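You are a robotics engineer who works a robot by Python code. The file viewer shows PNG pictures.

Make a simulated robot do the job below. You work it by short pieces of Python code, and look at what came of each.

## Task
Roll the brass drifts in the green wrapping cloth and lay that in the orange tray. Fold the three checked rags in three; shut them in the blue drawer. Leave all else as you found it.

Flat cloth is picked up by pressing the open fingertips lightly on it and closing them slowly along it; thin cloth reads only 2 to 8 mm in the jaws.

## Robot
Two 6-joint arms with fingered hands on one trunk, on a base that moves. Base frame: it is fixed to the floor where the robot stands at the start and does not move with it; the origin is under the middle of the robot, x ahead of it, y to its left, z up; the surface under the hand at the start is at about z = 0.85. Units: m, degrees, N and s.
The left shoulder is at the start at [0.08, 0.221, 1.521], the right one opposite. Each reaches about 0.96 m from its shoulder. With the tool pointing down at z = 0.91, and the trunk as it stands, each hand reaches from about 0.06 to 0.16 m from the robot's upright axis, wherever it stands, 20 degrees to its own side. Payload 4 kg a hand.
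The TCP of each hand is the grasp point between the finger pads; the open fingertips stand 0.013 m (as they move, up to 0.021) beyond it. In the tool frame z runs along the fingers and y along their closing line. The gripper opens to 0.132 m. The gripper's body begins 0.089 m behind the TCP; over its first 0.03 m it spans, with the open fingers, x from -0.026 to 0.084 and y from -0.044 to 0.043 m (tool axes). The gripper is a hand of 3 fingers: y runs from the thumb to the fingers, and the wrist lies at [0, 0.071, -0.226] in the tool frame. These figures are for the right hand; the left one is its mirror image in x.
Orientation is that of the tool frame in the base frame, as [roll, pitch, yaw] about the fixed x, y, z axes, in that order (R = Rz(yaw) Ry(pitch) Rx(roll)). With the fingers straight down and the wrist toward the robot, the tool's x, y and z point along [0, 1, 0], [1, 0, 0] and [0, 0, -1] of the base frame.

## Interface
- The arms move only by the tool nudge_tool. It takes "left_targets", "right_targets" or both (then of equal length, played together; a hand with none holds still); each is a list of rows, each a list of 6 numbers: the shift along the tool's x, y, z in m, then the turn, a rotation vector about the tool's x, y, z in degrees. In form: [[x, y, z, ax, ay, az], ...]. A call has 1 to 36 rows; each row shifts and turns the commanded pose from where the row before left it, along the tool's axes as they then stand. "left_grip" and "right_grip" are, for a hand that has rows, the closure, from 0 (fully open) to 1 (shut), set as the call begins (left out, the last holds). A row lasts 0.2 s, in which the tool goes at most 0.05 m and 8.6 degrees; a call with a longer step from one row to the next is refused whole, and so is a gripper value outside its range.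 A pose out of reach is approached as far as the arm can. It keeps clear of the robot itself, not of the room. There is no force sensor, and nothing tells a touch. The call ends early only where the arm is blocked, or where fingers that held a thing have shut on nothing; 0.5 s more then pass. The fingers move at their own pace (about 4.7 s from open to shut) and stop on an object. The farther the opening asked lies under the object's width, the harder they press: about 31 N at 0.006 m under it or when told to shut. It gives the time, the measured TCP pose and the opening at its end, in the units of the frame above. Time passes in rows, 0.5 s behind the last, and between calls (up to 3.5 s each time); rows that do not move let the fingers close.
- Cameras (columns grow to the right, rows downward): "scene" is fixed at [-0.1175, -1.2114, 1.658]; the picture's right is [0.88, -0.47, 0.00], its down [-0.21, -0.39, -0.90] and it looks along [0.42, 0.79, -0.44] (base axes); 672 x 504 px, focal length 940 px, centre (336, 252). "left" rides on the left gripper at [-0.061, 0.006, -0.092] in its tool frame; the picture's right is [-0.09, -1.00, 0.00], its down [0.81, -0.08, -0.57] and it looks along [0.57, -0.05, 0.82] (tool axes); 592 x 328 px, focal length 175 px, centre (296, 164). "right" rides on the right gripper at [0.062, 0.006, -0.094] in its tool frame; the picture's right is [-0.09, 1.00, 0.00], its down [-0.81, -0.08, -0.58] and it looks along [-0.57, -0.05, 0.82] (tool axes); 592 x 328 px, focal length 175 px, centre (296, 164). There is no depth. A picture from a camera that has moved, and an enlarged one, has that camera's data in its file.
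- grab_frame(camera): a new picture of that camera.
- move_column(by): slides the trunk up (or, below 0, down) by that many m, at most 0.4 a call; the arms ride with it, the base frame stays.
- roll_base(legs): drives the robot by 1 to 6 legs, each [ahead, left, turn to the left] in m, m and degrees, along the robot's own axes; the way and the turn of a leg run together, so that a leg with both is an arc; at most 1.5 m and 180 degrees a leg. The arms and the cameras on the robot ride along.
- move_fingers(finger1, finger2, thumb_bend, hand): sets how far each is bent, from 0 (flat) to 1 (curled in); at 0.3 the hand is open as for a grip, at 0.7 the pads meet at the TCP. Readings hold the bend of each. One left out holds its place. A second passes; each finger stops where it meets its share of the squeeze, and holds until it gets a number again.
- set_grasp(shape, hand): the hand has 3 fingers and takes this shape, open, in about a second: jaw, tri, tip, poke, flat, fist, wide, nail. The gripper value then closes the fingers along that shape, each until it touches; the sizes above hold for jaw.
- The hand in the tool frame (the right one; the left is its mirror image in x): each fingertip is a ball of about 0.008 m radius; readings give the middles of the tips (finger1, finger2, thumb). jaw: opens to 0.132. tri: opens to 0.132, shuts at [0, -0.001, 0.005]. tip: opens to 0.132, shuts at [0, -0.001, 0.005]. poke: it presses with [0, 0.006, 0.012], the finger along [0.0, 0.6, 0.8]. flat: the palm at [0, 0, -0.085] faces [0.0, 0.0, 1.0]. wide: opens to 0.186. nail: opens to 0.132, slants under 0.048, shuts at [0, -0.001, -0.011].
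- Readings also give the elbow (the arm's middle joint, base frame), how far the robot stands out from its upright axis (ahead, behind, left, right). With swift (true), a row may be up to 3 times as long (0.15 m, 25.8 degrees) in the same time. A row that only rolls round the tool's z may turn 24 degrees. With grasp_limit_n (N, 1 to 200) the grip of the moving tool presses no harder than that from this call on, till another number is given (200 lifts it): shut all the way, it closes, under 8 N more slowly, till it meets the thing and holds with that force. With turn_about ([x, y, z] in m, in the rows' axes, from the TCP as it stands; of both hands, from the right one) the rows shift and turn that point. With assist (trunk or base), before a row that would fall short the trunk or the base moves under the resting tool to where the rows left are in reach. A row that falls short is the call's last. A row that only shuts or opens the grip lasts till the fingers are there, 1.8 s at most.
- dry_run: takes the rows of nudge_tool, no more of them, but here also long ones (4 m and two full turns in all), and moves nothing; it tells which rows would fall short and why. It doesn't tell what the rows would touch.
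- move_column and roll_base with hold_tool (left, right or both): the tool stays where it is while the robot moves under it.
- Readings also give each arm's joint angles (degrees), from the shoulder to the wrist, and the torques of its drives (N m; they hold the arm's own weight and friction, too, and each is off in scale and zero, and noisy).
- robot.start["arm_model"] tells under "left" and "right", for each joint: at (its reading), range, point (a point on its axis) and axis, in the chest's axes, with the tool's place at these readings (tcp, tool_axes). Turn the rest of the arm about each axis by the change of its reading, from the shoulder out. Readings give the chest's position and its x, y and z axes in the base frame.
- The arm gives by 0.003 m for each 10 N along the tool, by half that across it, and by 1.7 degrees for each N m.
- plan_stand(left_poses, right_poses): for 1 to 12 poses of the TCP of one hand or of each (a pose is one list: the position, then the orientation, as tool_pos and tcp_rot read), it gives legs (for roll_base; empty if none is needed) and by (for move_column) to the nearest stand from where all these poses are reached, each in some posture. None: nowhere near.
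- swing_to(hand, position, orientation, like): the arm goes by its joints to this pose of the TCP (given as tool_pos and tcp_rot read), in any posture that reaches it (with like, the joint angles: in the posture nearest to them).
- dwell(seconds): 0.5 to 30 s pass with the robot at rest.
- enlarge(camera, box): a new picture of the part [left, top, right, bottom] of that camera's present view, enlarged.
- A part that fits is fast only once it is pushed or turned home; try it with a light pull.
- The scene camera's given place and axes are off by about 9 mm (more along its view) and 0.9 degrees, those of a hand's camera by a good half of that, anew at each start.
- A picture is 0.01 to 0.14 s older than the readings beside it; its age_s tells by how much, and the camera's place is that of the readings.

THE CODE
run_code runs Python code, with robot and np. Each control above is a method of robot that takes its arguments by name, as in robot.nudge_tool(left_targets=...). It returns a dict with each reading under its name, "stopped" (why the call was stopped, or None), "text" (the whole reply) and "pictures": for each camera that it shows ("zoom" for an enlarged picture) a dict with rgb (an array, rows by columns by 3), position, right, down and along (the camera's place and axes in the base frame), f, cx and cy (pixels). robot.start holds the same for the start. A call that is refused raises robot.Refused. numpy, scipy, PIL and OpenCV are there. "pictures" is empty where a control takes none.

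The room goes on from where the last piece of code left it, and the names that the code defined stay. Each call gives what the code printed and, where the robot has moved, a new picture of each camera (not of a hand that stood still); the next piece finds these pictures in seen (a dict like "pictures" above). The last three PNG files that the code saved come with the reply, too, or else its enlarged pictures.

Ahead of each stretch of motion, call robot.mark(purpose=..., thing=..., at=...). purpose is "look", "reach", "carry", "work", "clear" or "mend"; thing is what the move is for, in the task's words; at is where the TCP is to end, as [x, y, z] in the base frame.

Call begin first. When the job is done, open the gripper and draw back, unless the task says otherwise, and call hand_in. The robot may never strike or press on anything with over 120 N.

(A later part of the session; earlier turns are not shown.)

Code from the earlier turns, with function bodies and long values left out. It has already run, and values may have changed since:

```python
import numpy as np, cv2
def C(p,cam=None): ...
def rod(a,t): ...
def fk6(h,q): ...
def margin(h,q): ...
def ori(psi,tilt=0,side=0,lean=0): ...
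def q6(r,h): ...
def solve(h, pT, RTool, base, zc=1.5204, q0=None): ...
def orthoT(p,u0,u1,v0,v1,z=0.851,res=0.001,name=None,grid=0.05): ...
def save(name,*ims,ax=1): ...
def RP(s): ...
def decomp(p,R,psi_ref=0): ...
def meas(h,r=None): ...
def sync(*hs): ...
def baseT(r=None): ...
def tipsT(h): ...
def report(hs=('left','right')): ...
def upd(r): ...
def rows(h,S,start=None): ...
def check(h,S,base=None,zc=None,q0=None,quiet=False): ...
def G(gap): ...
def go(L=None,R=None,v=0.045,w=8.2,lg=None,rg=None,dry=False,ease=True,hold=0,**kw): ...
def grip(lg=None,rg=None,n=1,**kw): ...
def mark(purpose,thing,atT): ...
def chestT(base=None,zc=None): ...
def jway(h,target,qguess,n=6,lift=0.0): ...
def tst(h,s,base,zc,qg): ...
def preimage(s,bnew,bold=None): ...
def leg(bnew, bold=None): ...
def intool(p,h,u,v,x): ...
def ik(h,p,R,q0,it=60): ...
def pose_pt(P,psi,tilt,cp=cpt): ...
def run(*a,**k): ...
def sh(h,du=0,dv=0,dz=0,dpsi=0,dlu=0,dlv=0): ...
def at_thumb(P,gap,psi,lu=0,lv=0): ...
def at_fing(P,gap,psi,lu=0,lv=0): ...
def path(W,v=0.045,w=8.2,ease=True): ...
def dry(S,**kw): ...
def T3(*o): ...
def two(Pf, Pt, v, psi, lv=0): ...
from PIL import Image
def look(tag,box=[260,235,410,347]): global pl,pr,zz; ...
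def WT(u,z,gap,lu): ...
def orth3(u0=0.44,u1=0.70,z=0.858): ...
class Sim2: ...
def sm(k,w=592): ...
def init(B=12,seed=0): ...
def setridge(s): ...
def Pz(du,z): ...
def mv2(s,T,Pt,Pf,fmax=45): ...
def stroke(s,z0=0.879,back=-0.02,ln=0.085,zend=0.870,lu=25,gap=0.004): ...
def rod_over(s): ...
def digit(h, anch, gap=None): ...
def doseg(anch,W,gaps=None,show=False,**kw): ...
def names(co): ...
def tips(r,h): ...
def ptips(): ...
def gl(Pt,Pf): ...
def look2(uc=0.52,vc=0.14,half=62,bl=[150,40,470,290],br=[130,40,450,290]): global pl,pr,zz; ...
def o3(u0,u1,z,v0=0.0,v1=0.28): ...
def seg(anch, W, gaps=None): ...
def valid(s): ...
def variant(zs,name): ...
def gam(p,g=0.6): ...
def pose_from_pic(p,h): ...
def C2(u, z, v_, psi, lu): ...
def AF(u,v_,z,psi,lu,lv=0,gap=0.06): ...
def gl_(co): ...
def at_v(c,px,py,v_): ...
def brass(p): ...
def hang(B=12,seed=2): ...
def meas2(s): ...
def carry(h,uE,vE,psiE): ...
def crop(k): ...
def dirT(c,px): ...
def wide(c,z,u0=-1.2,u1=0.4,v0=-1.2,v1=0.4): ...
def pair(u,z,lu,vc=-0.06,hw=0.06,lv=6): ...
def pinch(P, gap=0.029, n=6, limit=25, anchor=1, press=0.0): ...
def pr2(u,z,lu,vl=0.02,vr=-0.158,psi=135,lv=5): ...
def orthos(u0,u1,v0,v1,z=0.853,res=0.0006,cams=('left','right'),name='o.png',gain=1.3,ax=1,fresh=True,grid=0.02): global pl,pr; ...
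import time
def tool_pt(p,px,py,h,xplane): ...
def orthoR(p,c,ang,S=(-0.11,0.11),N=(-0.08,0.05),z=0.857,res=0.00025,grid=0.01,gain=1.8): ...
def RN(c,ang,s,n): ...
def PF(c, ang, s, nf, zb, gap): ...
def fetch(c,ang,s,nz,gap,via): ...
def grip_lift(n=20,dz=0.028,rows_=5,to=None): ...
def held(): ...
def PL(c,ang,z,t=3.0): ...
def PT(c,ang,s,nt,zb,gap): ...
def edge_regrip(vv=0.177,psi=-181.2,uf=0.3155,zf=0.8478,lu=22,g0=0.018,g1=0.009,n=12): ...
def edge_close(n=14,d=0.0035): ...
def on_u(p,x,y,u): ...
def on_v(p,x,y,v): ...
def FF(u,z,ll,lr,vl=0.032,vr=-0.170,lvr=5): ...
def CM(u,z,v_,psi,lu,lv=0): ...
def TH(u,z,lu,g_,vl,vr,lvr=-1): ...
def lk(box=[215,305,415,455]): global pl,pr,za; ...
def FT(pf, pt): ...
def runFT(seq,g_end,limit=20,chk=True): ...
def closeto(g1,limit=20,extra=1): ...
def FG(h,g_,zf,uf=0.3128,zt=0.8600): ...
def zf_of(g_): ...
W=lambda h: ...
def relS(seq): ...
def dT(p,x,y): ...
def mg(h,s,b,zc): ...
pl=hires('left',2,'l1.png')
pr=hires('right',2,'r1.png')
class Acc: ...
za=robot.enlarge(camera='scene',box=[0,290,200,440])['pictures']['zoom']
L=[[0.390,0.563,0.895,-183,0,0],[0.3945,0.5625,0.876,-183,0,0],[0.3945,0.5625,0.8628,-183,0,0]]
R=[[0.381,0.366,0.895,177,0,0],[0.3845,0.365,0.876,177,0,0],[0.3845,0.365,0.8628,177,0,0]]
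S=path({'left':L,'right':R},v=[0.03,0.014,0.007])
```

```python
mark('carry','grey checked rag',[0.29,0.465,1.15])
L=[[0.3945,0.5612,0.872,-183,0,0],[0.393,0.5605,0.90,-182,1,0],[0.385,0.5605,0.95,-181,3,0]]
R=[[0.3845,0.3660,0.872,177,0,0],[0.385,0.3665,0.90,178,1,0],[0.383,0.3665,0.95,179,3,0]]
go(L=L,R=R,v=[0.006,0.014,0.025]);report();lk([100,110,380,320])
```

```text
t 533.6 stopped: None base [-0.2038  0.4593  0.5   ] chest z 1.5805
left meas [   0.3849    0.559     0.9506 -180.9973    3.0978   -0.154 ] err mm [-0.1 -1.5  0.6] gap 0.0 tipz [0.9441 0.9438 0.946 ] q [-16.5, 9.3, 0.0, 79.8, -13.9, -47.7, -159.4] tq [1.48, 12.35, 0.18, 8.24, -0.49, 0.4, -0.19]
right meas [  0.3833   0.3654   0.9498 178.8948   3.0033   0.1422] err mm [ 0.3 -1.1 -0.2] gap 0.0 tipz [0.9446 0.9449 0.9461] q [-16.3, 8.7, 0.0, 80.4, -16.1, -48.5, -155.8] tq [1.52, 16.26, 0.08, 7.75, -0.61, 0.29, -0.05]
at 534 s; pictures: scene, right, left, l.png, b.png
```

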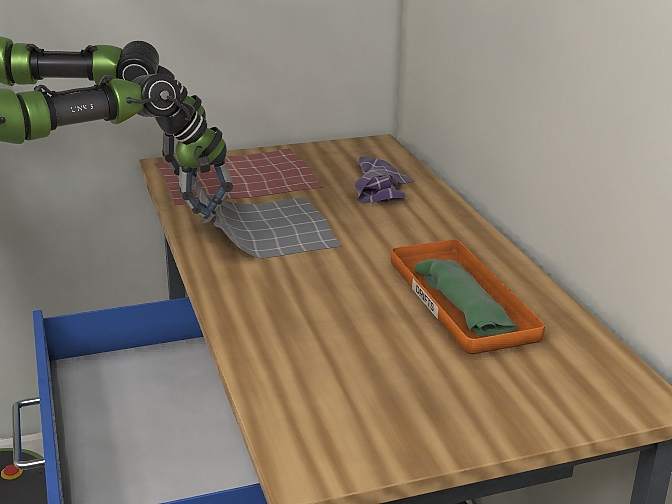

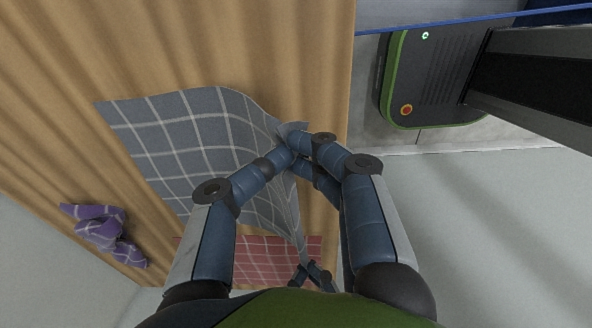

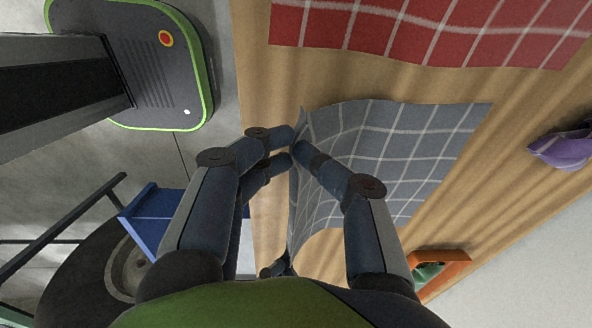

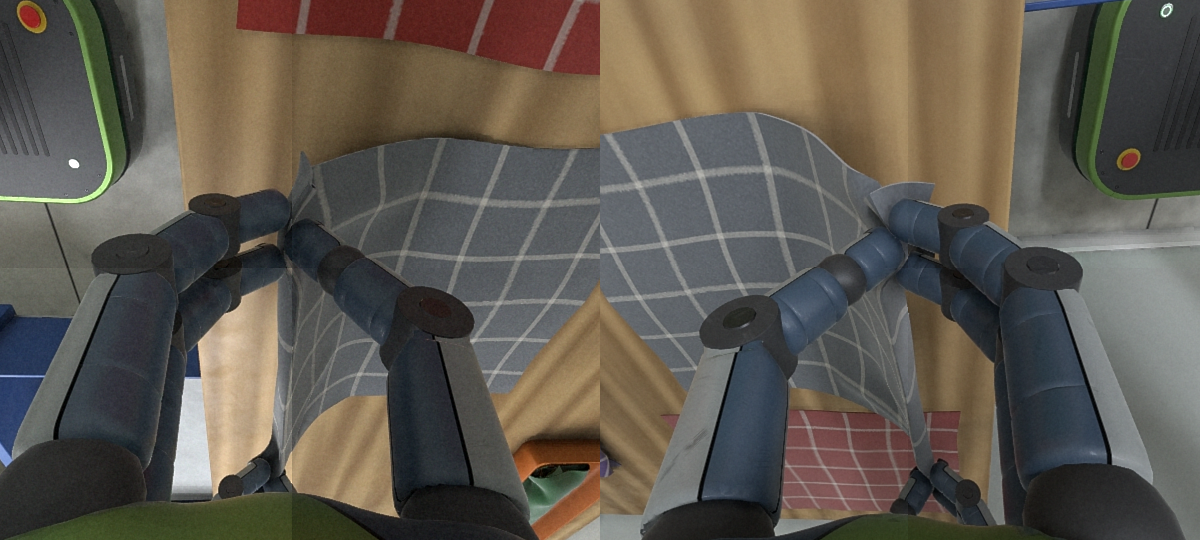

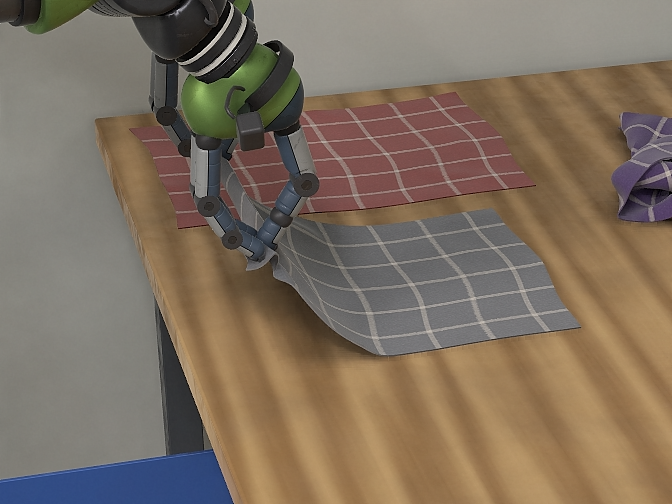

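```python
L=[[0.35,0.5605,1.05,-180,7,0],[0.31,0.5605,1.12,-180,10,0],[0.285,0.5605,1.135,-180,10,0]]
R=[[0.35,0.3665,1.05,180,7,0],[0.31,0.3665,1.12,180,10,0],[0.285,0.3665,1.135,180,10,0]]
S=path({'left':L,'right':R},v=[0.035,0.025,0.012])
if dry(S):
    run(S);report();lk([20,40,340,280])
```

```text
left n 10 margins [12, 12, 12, 11, 11, 11, 11, 11, 11, 11] qend [ -22.   -4.  125.  -17.  -74. -161.] max dq [1. 2. 8. 1. 5. 0.] elbow/wrist max u,v [-0.03  0.68  0.3   0.56]
right n 10 margins [15, 14, 13, 12, 12, 12, 12, 12, 12, 12] qend [ -23.   -4.  125.  -18.  -74. -160.] max dq [1. 2. 8. 1. 4. 1.] elbow/wrist max u,v [-0.03  0.27  0.3   0.37]
every row is in reach
t 536.1 stopped: None base [-0.2038  0.4593  0.5   ] chest z 1.5805
left meas [   0.2843    0.5587    1.1354 -180.1089   10.2002    0.0811] err mm [-0.7 -1.8  0.4] gap 0.0 tipz [1.1281 1.1276 1.1317] q [-23.1, -4.6, 0.0, 125.2, -18.0, -73.4, -160.0] tq [1.87, 7.84, 0.2, 7.28, -0.51, 0.53, -0.28]
right meas [  0.2849   0.3649   1.1349 180.0912  10.0998   0.1166] err mm [-0.1 -1.6 -0.1] gap 0.0 tipz [1.1293 1.1295 1.133 ] q [-22.3, -5.0, 0.0, 125.6, -18.0, -73.5, -159.6] tq [1.86, 11.37, -0.6, 7.21, -0.77, 0.29, -0.21]
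at 536 s; pictures: scene, right, left, l.png, b.png
```

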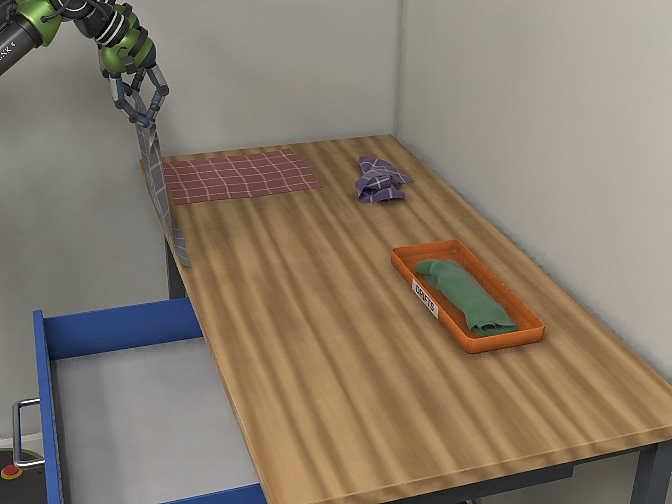

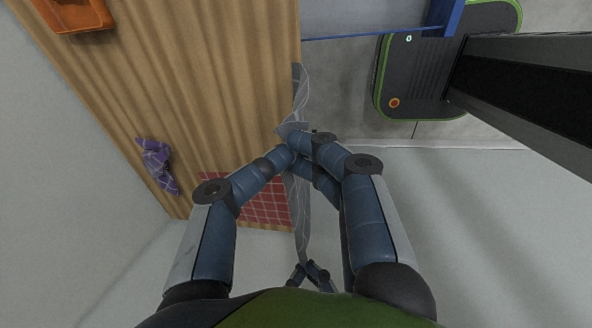

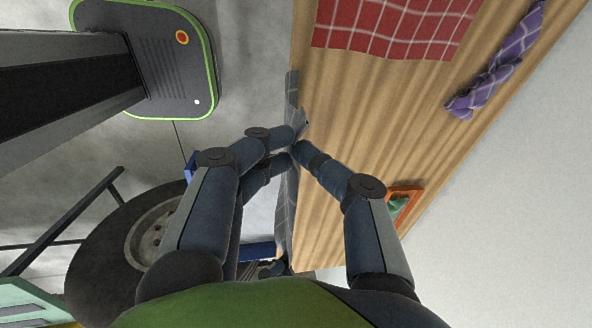

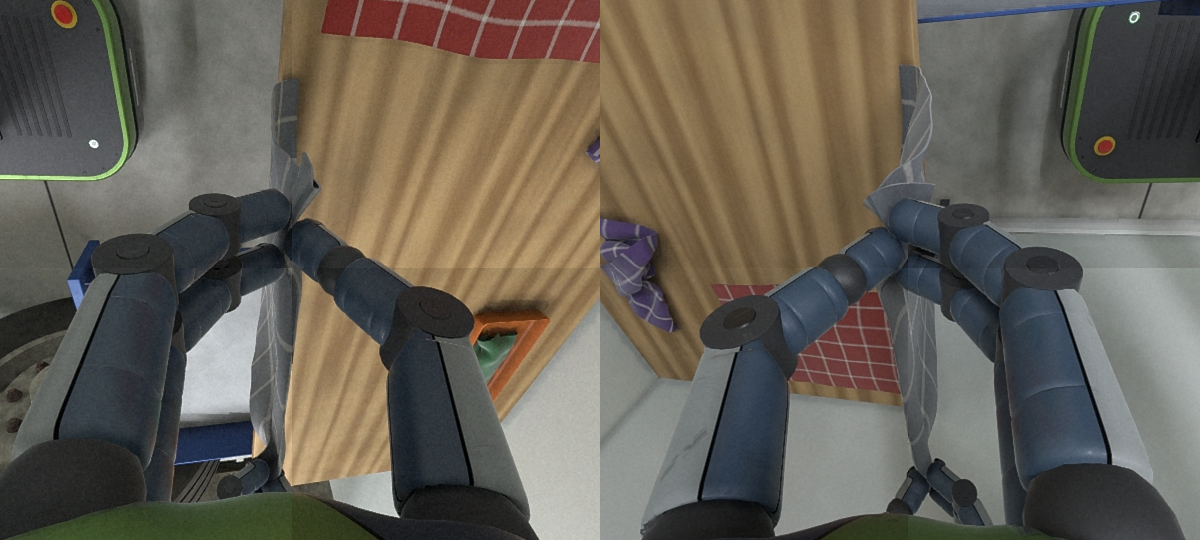

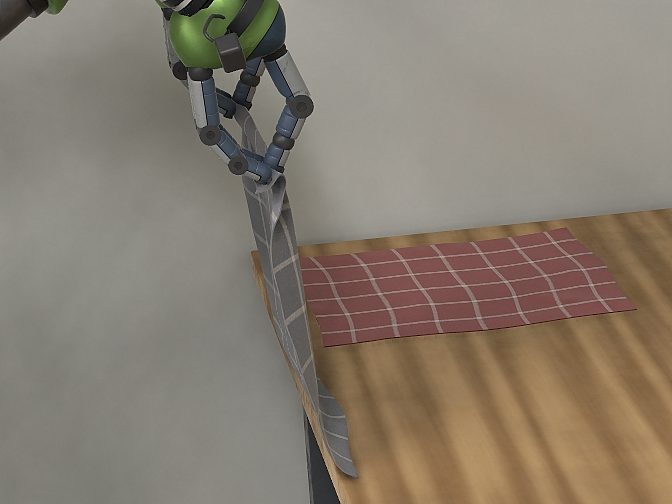

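```python
mark('carry','grey checked rag',[0.275,0.14,1.155])
go(L=[[0.275,0.5605,1.16,-180,10,0]],R=[[0.275,0.3665,1.16,180,10,0]],v=0.012)
r=upd(robot.roll_base(legs=[leg([-0.204,0.138,0])]));print(r['stopped']);sync();report()
lk([0,40,400,340])
```

```text
None
t 540.7 stopped: None base [-0.1985  0.141  -0.2   ] chest z 1.5805
left meas [   0.2754    0.2342    1.1606 -180.6178   10.2015    0.0911] err mm [0. 0. 0.] gap 0.0 tipz [1.1533 1.1528 1.1569] q [-23.9, -4.1, 0.0, 129.4, -18.1, -78.1, -160.9] tq [1.57, 7.74, 0.14, 7.2, -0.61, 0.58, -0.22]
right meas [  0.2737   0.0407   1.1601 179.5823  10.1012   0.1274] err mm [0. 0. 0.] gap 0.0 tipz [1.1545 1.1547 1.1582] q [-23.1, -4.5, 0.0, 129.9, -18.2, -78.2, -160.5] tq [1.89, 9.34, 0.36, 7.22, -0.67, 0.44, -0.15]
at 541 s; pictures: scene, right, left, l.png, b.png
```

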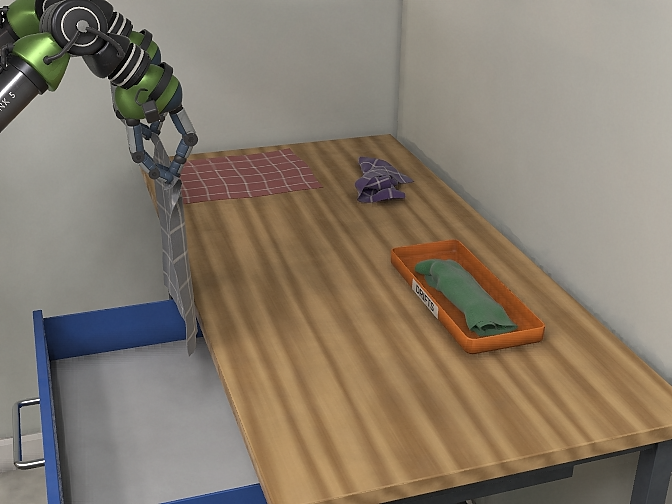

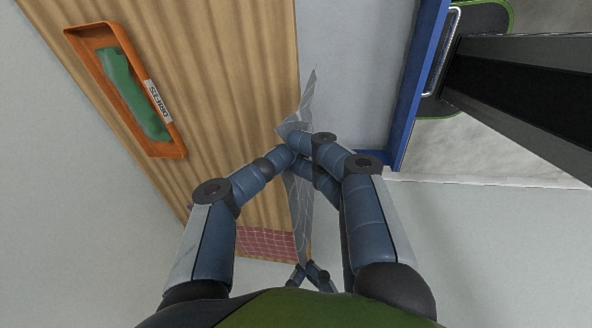

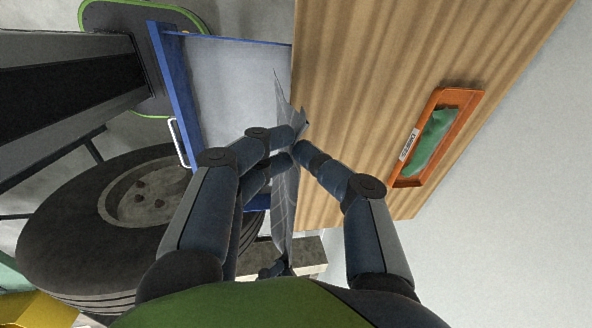

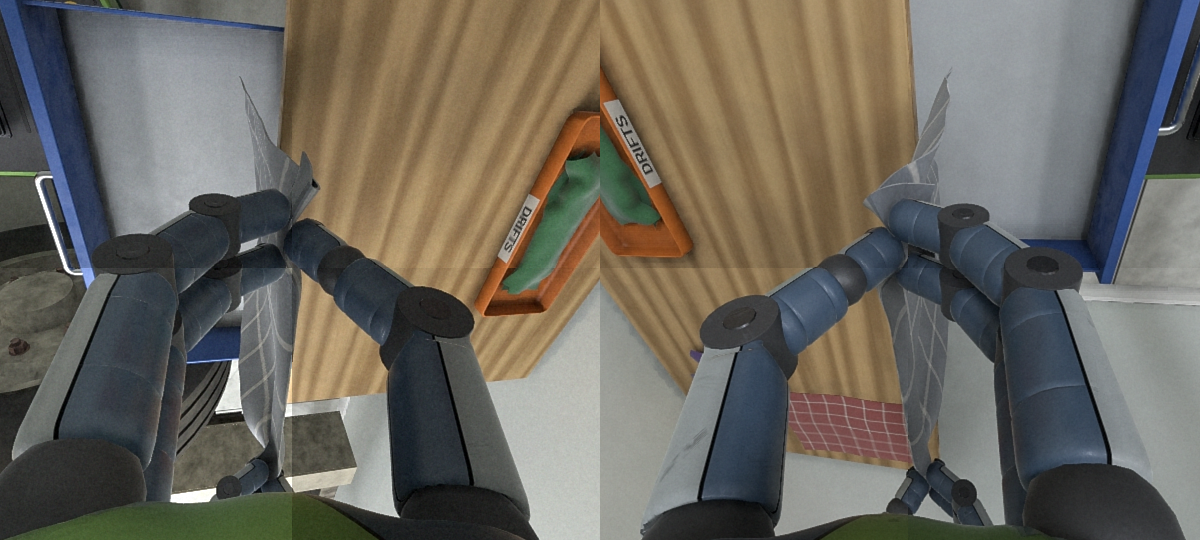

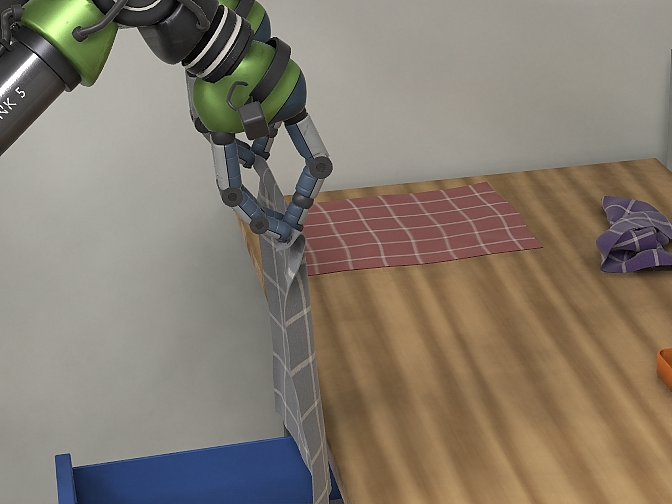

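```python
zb=robot.enlarge(camera='scene',box=[90,210,290,360])['pictures']['zoom'];Image.fromarray(gam(zb,0.75)).save('b.png')
```

```text
at 542 s; pictures: b.png
```

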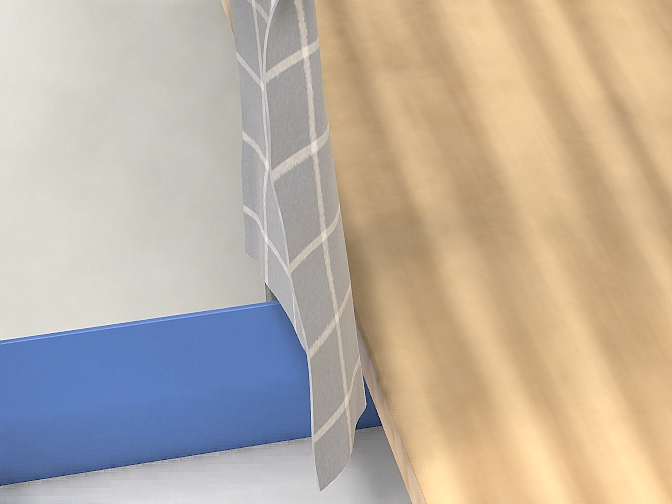

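```python
zC=C(zb,'scene');lC=C(pl);rC=C(pr)
print('right bottom',T3((zC,320,491),(rC,632,130)))
print('left bottom',T3((zC,246,254),(lC,540,136)))
print([on_v(zC,x,y,0.02) for x,y in [(312,440),(308,355),(289,270),(270,177),(265,82)]])
print([on_v(zC,x,y,0.26) for x,y in [(243,209),(242,133),(237,56)]])
```

```text
right bottom (array([0.2769, 0.0137, 0.8653]), [0.0032, 0.0032])
left bottom (array([0.2772, 0.255 , 0.8616]), [0.0008, 0.0008])
[array([0.2725, 0.02  , 0.8892]), array([0.2735, 0.02  , 0.9341]), array([0.2677, 0.02  , 0.9789]), array([0.2624, 0.02  , 1.0262]), array([0.2634, 0.02  , 1.0721])]
[array([0.2789, 0.26  , 0.8856]), array([0.2815, 0.26  , 0.9297]), array([0.2821, 0.26  , 0.9735])]
at 542 s; pictures: none, as the robot has not moved
```

```python
def both(W,vl,vr,pl_=-180,pr_=180,lv=0):
    return {'left':[[u,vl,z,pl_,lu,-lv] for u,z,lu in W],'right':[[u,vr,z,pr_,lu,lv] for u,z,lu in W]}
u0=0.238;zf=0.72+0.022
W=[(0.283,1.06,10),(u0+0.042,zf+0.284,10),(u0+0.02,zf+0.274,10),(u0-0.02,zf+0.266,10),(u0-0.06,zf+0.243,10),(u0-0.145,zf+0.164,10)]
vl,vr=0.2365,0.043
S=path(both(W,vl,vr),v=[0.035,0.02,0.012,0.014,0.016,0.018])
mark('work','grey checked rag (fold in three in the blue drawer)',[0.093,0.14,0.906])
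if dry(S):
    run(S);report();lk([20,270,260,450])
```

```text
left n 20 margins [12, 14, 16, 18, 20, 21, 22, 24, 26, 28, 30, 30, 30, 31, 32, 33, 35, 35, 35, 35] qend [ -51.  -31.  107.  -50.  -52. -105.] max dq [3. 2. 5. 3. 6. 5.] elbow/wrist max u,v [-0.11  0.49  0.18  0.24]
right n 20 margins [12, 14, 16, 18, 19, 20, 22, 23, 25, 27, 30, 31, 31, 32, 33, 34, 35, 36, 35, 35] qend [ -50.  -31.  107.  -49.  -51. -106.] max dq [3. 2. 5. 3. 6. 5.] elbow/wrist max u,v [-0.11 -0.08  0.18  0.04]
every row is in reach
t 547.4 stopped: None base [-0.1984  0.1411 -0.2   ] chest z 1.5805
left meas [   0.0927    0.2364    0.9057 -180.1177   10.1004    0.1803] err mm [-0.3 -0.1 -0.3] gap 0.0 tipz [0.8984 0.8979 0.902 ] q [-50.4, -30.4, 0.0, 105.9, -49.9, -50.6, -105.5] tq [0.49, -1.68, 0.14, 6.81, -0.58, -0.03, -0.07]
right meas [  0.0926   0.0444   0.9064 179.9913  10.       0.099 ] err mm [-0.4  1.4  0.4] gap 0.0 tipz [0.9008 0.901  0.9045] q [-49.5, -30.8, 0.0, 106.3, -49.5, -49.9, -106.0] tq [0.47, -2.05, -0.18, 7.0, -0.75, -0.04, -0.08]
at 548 s; pictures: scene, right, left, l.png, b.png
```

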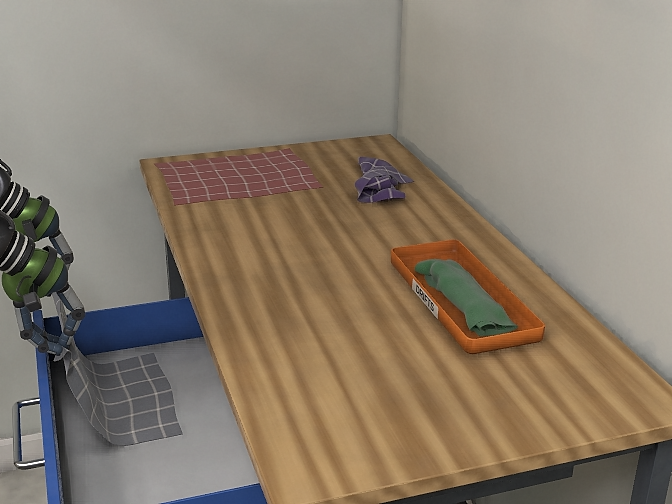

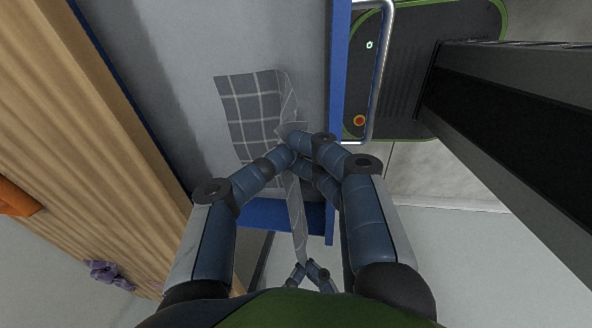

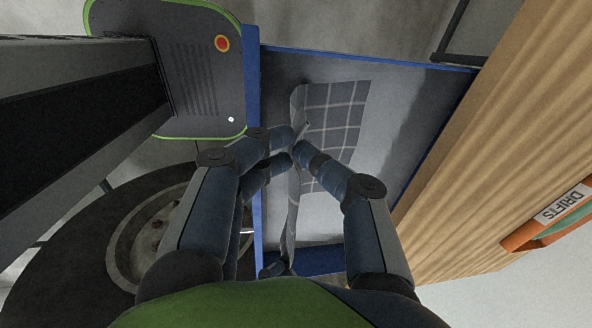

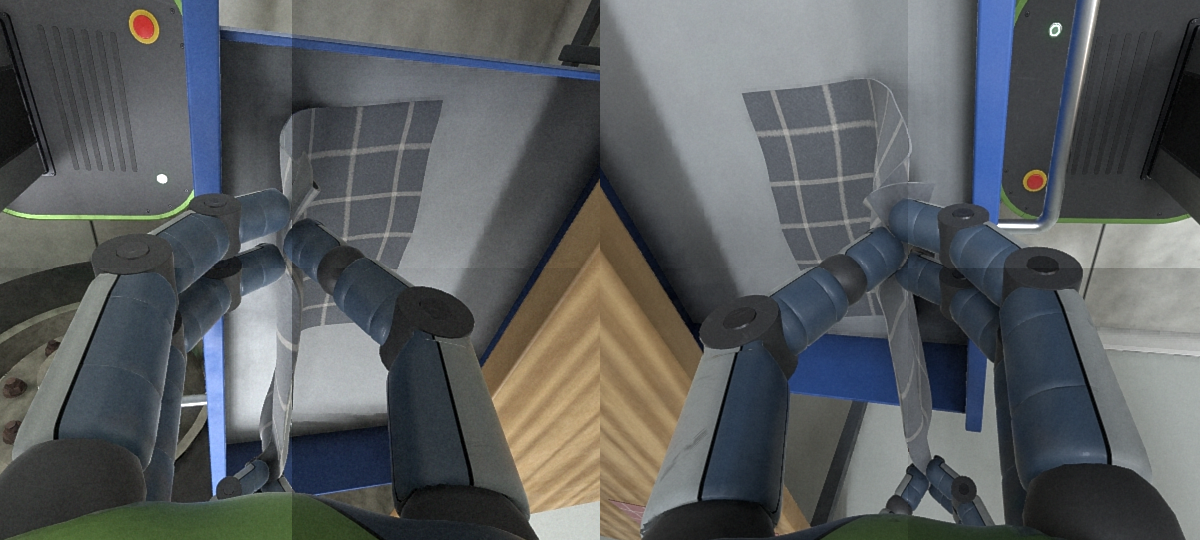

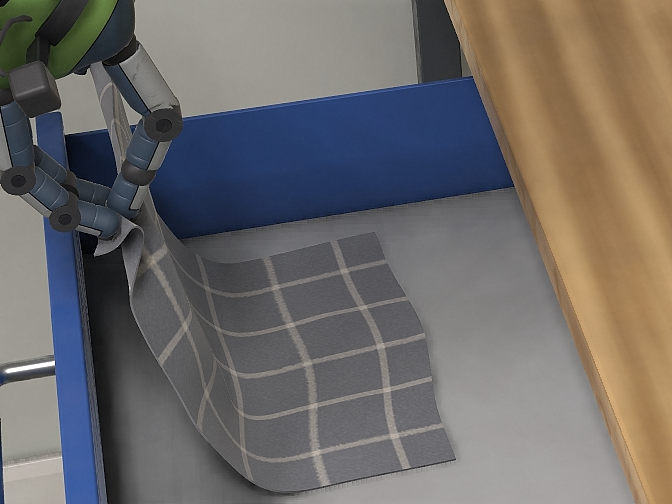

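```python
zz=za
def od(z=0.7225,v0=-0.02,v1=0.31,cams=('left','right','scene'),u0_=0.06,u1_=0.33,res=0.0007,gain=1.7):
    global zz;zz=za
    orthos(u0_,u1_,v0,v1,z=z,res=res,cams=cams,fresh=False,grid=0.02,gain=gain)
od()
zC=C(za,'scene')
print([on_v(zC,x,y,0.016) for x,y in [(456,460),(405,469),(325,486),(280,492),(250,483),(198,430),(160,364),(131,300)]])
```

```text
[array([0.2613, 0.016 , 0.7168]), array([0.2321, 0.016 , 0.7172]), array([0.1866, 0.016 , 0.7158]), array([0.1616, 0.016 , 0.7175]), array([0.1459, 0.016 , 0.7276]), array([0.1217, 0.016 , 0.7697]), array([0.1065, 0.016 , 0.8173]), array([0.0962, 0.016 , 0.861 ])]
at 548 s; pictures: o.png
```

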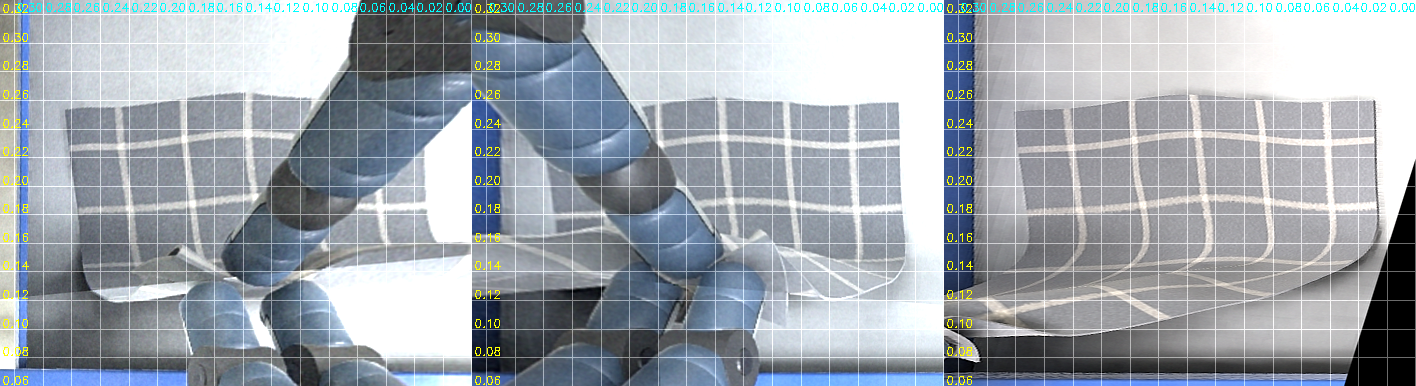

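```python
import copy
def simrun(nl,held,W1,W2,recs,B=6):
    A_=Acc(nl=nl,Lt=0.297*nl/(nl-held),held=held,h0=0.31,x0=0.025,B=B,seed=1)
    A_.bl=np.geomspace(0.008,0.022,B);A_.kb=A_.m*9.81/A_.l*A_.bl**3/A_.l
    P=A_.P
    for u,z in W1:
        Q=np.array([u-0.258,z-0.72]);A_.move(Q,max(0.25,np.linalg.norm(Q-P)/0.09),rec=False);P=Q
    A_.fr.append(A_.X.copy());return A_
W1=[(w[0],w[1]) for w in W[1:]]
t0=time.time()
As=[simrun(11,1,W1,None,None),simrun(12,1,W1,None,None),simrun(17,2,W1,None,None)]
print(time.time()-t0,[a.X[:,0,0].round(3) for a in As])
def cont(As,W2,recs,name='a.png'):
    ims=[]
    for a in As:
        a=copy.deepcopy(a);a.fr=[];P=a.P
        for i,(u,z) in enumerate(W2):
            Q=np.array([u-0.258,z-0.72]);a.move(Q,max(0.25,np.linalg.norm(Q-P)/0.09),rec=i in recs);P=Q
        a.draw(name,h=0.085,x0=-0.15,x1=0.05,sc=1200);ims.append(np.array(Image.open(name)))
    Image.fromarray(np.vstack(ims)).save(name)
W2=[(0.148,0.908),(0.193,0.899),(0.233,0.868),(0.277,0.803),(0.258,0.806),(0.228,0.798),(0.200,0.774),(0.186,0.745)]
cont(As,W2,(1,3,7));print(time.time()-t0)
```

```text
10.172766208648682 [array([-0.015, -0.008, -0.017, -0.004, -0.008, -0.003]), array([-0.013, -0.008, -0.015, -0.003, -0.008, -0.002]), array([-0.01 , -0.005, -0.011, -0.003, -0.006, -0.001])]
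24.54755425453186
at 548 s; pictures: a.png
```

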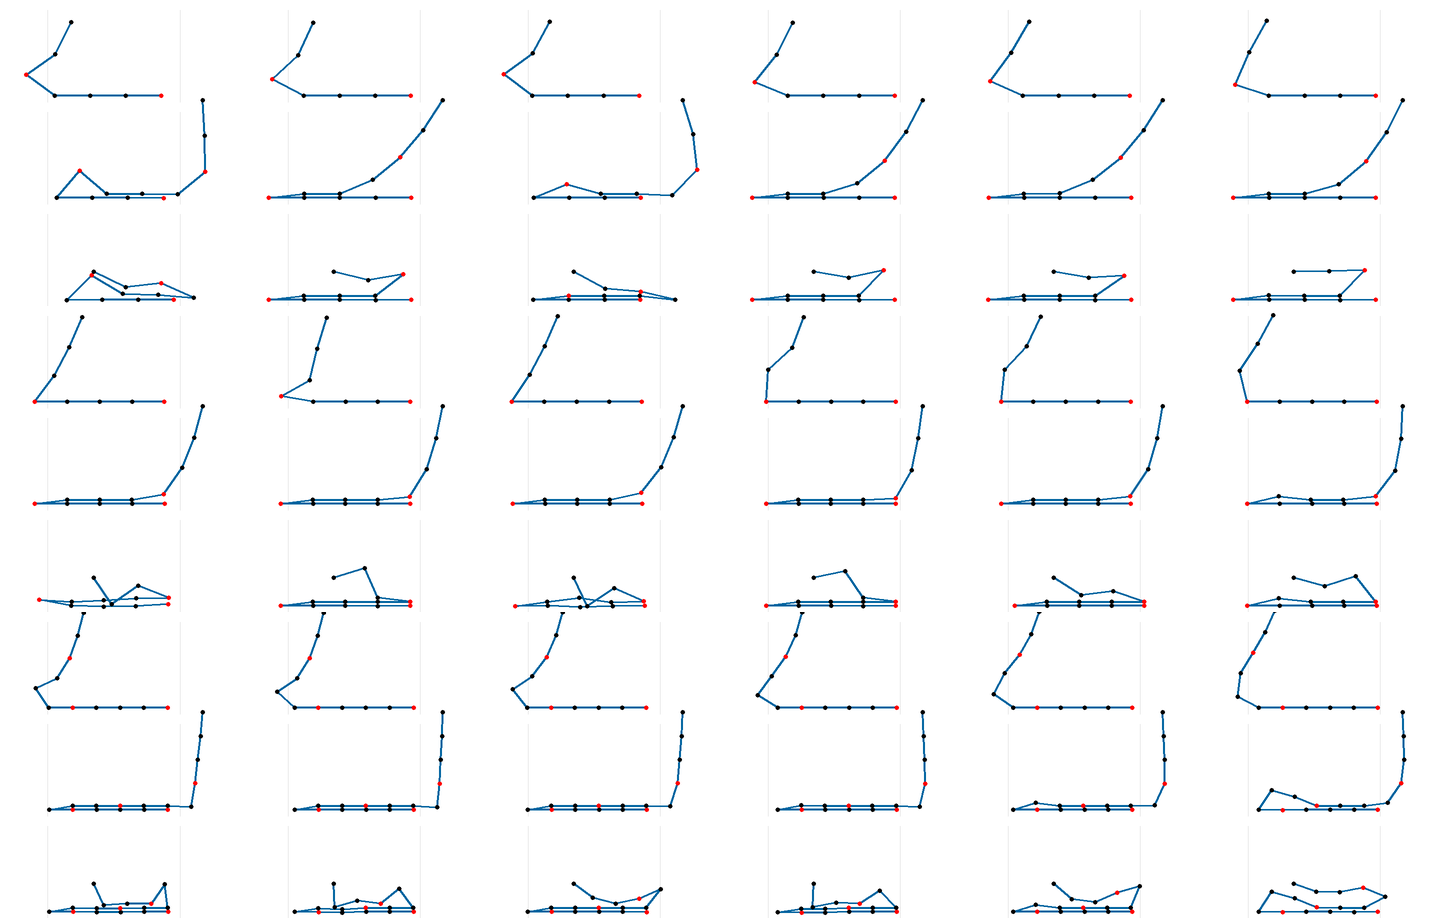

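```python
W=[(0.135,0.905,12),(0.165,0.902,14),(0.195,0.894,17),(0.228,0.866,22)]
S=path(both(W,vl,vr),v=0.016)
mark('work','grey checked rag (fold in three in the blue drawer)',[0.275,0.14,0.80])
if dry(S):
    run(S);report();lk([20,270,260,450])
```

```text
left n 11 margins [35, 37, 38, 39, 41, 42, 43, 45, 46, 48, 49] qend [-33. -17.  86. -70. -31. -96.] max dq [3. 2. 4. 6. 2. 6.] elbow/wrist max u,v [-0.18  0.48  0.08  0.24]
right n 11 margins [35, 37, 38, 39, 41, 42, 44, 45, 47, 48, 49] qend [-32. -17.  86. -70. -30. -96.] max dq [3. 2. 4. 6. 2. 6.] elbow/wrist max u,v [-0.18 -0.12  0.08  0.04]
every row is in reach
t 550.5 stopped: None base [-0.1984  0.1411 -0.2   ] chest z 1.5805
left meas [   0.2276    0.2363    0.8653 -180.142    21.899    -0.3617] err mm [-0.4 -0.2 -0.7] gap 0.0 tipz [0.8566 0.8564 0.8632] q [-32.2, -16.3, 0.0, 84.7, -71.0, -29.5, -95.1] tq [0.94, 2.45, 0.37, 7.39, -0.37, -0.06, -0.14]
right meas [  0.2281   0.0445   0.8661 180.1     21.9      0.0382] err mm [0.1 1.5 0.1] gap 0.0 tipz [0.8599 0.86   0.8658] q [-31.7, -16.5, 0.0, 84.9, -70.8, -29.3, -95.6] tq [0.02, 4.3, -0.77, 8.17, -0.43, -0.02, 0.0]
at 551 s; pictures: scene, right, left, l.png, b.png
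```

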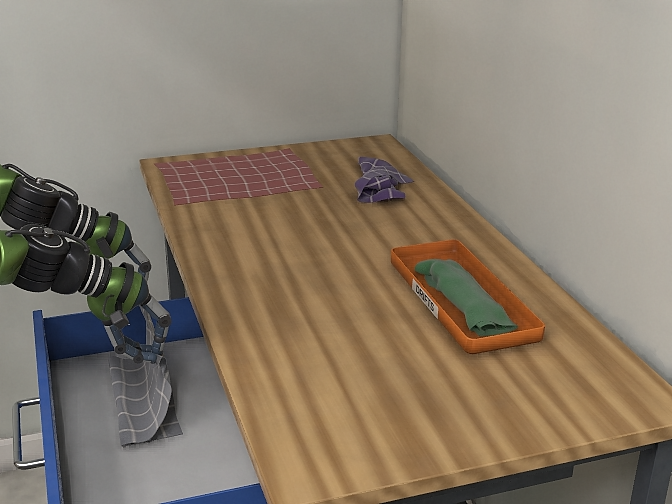

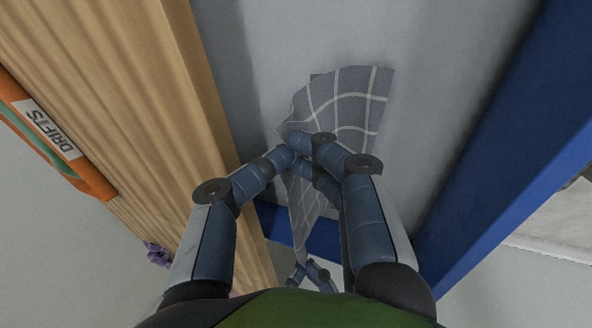

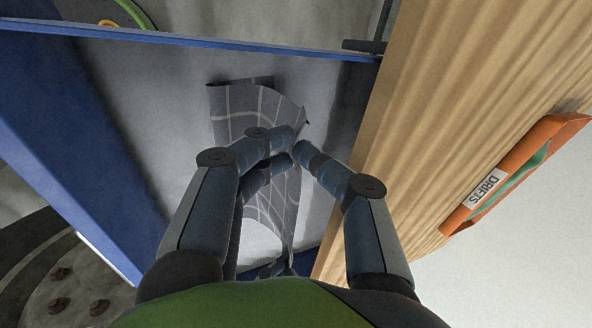

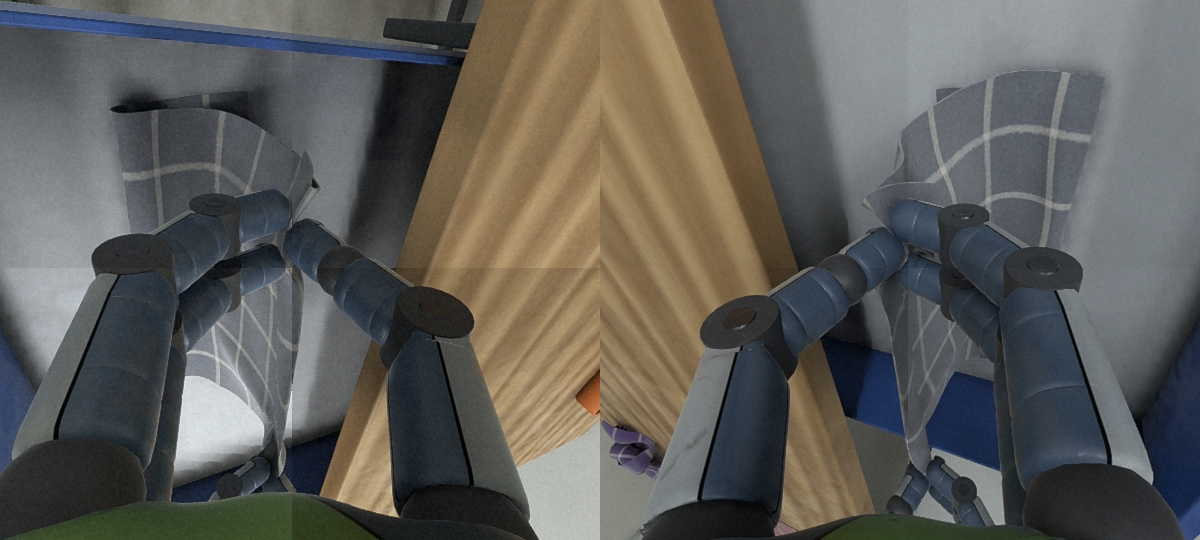

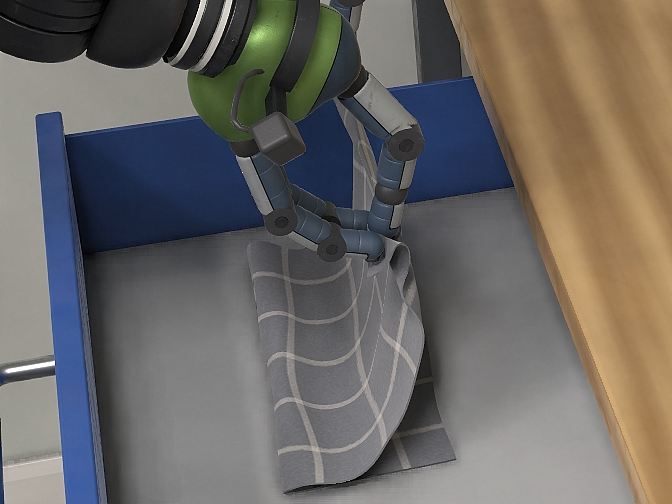

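```python
zb=robot.enlarge(camera='scene',box=[100,375,212,459])['pictures']['zoom'];Image.fromarray(gam(zb,0.7)).save('b.png')
zl=robot.enlarge(camera='left',box=[195,65,315,135])['pictures']['zoom'];zr=robot.enlarge(camera='right',box=[285,50,405,120])['pictures']['zoom']
Image.fromarray(np.hstack([gam(zl,0.6),gam(zr,0.6)])).save('l.png')
od()
```

```text
at 551 s; pictures: b.png, l.png, o.png
```

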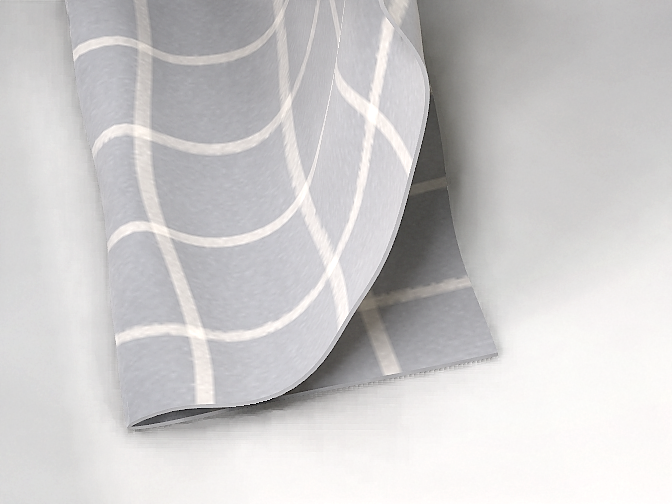

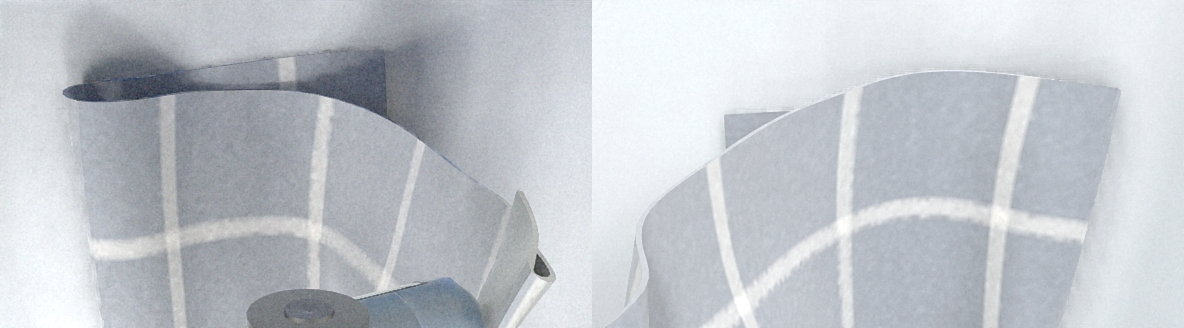

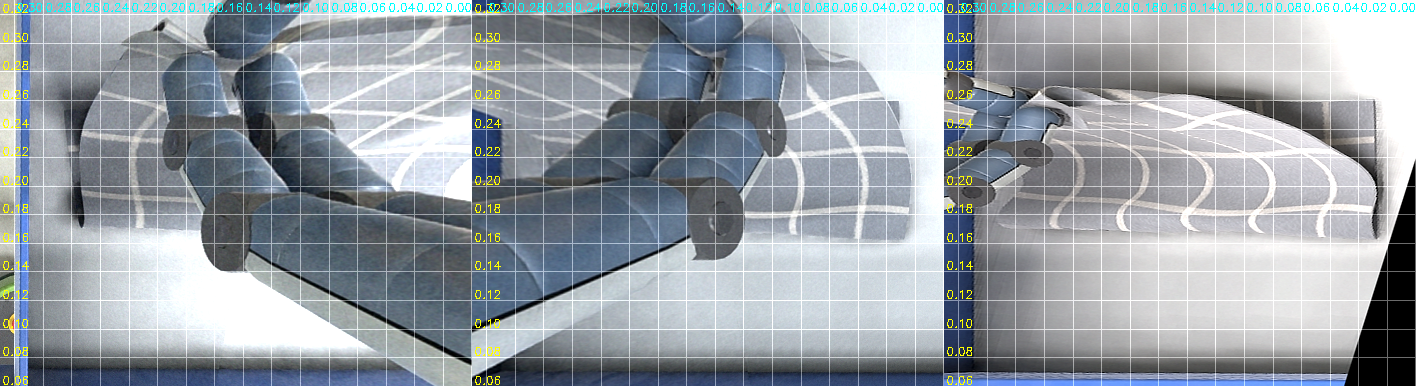

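```python
W=[(0.19,0.892,17),(0.135,0.901,12),(0.098,0.893,10),(0.135,0.892,12),(0.165,0.888,14),(0.195,0.880,17),(0.230,0.853,22)]
S=path(both(W,vl,vr),v=0.016)
mark('mend','grey checked rag (first fold a little short)',[0.23,0.14,0.853])
if dry(S):
    run(S);report();lk([20,270,260,450]);od()
```

```text
left n 19 margins [48, 46, 44, 43, 41, 40, 39, 37, 36, 37, 38, 39, 41, 42, 44, 46, 47, 49, 50] qend [-33. -16.  83. -74. -30. -92.] max dq [3. 2. 4. 7. 2. 6.] elbow/wrist max u,v [-0.17  0.48  0.08  0.24]
right n 19 margins [48, 46, 45, 43, 42, 40, 39, 38, 36, 37, 38, 40, 41, 43, 44, 46, 48, 49, 50] qend [-32. -16.  82. -74. -29. -92.] max dq [3. 2. 4. 7. 2. 7.] elbow/wrist max u,v [-0.17 -0.11  0.08  0.04]
every row is in reach
t 555.1 stopped: None base [-0.1984  0.1411 -0.2   ] chest z 1.5805
left meas [   0.2296    0.2363    0.8524 -180.1422   21.799    -0.3615] err mm [-0.4 -0.2 -0.6] gap 0.0 tipz [0.8437 0.8435 0.8503] q [-31.8, -15.1, 0.0, 81.3, -74.3, -28.5, -91.3] tq [1.09, 3.3, 0.34, 7.18, -0.41, -0.09, -0.12]
right meas [  0.2301   0.0442   0.8531 180.2     21.7999   0.0761] err mm [0.1 1.2 0.1] gap 0.0 tipz [0.8469 0.847  0.8528] q [-31.3, -15.3, 0.0, 81.6, -74.2, -28.2, -91.9] tq [0.86, 3.83, -1.02, 6.74, -0.68, -0.2, -0.08]
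at 555 s; pictures: scene, right, left, l.png, b.png, o.png
```

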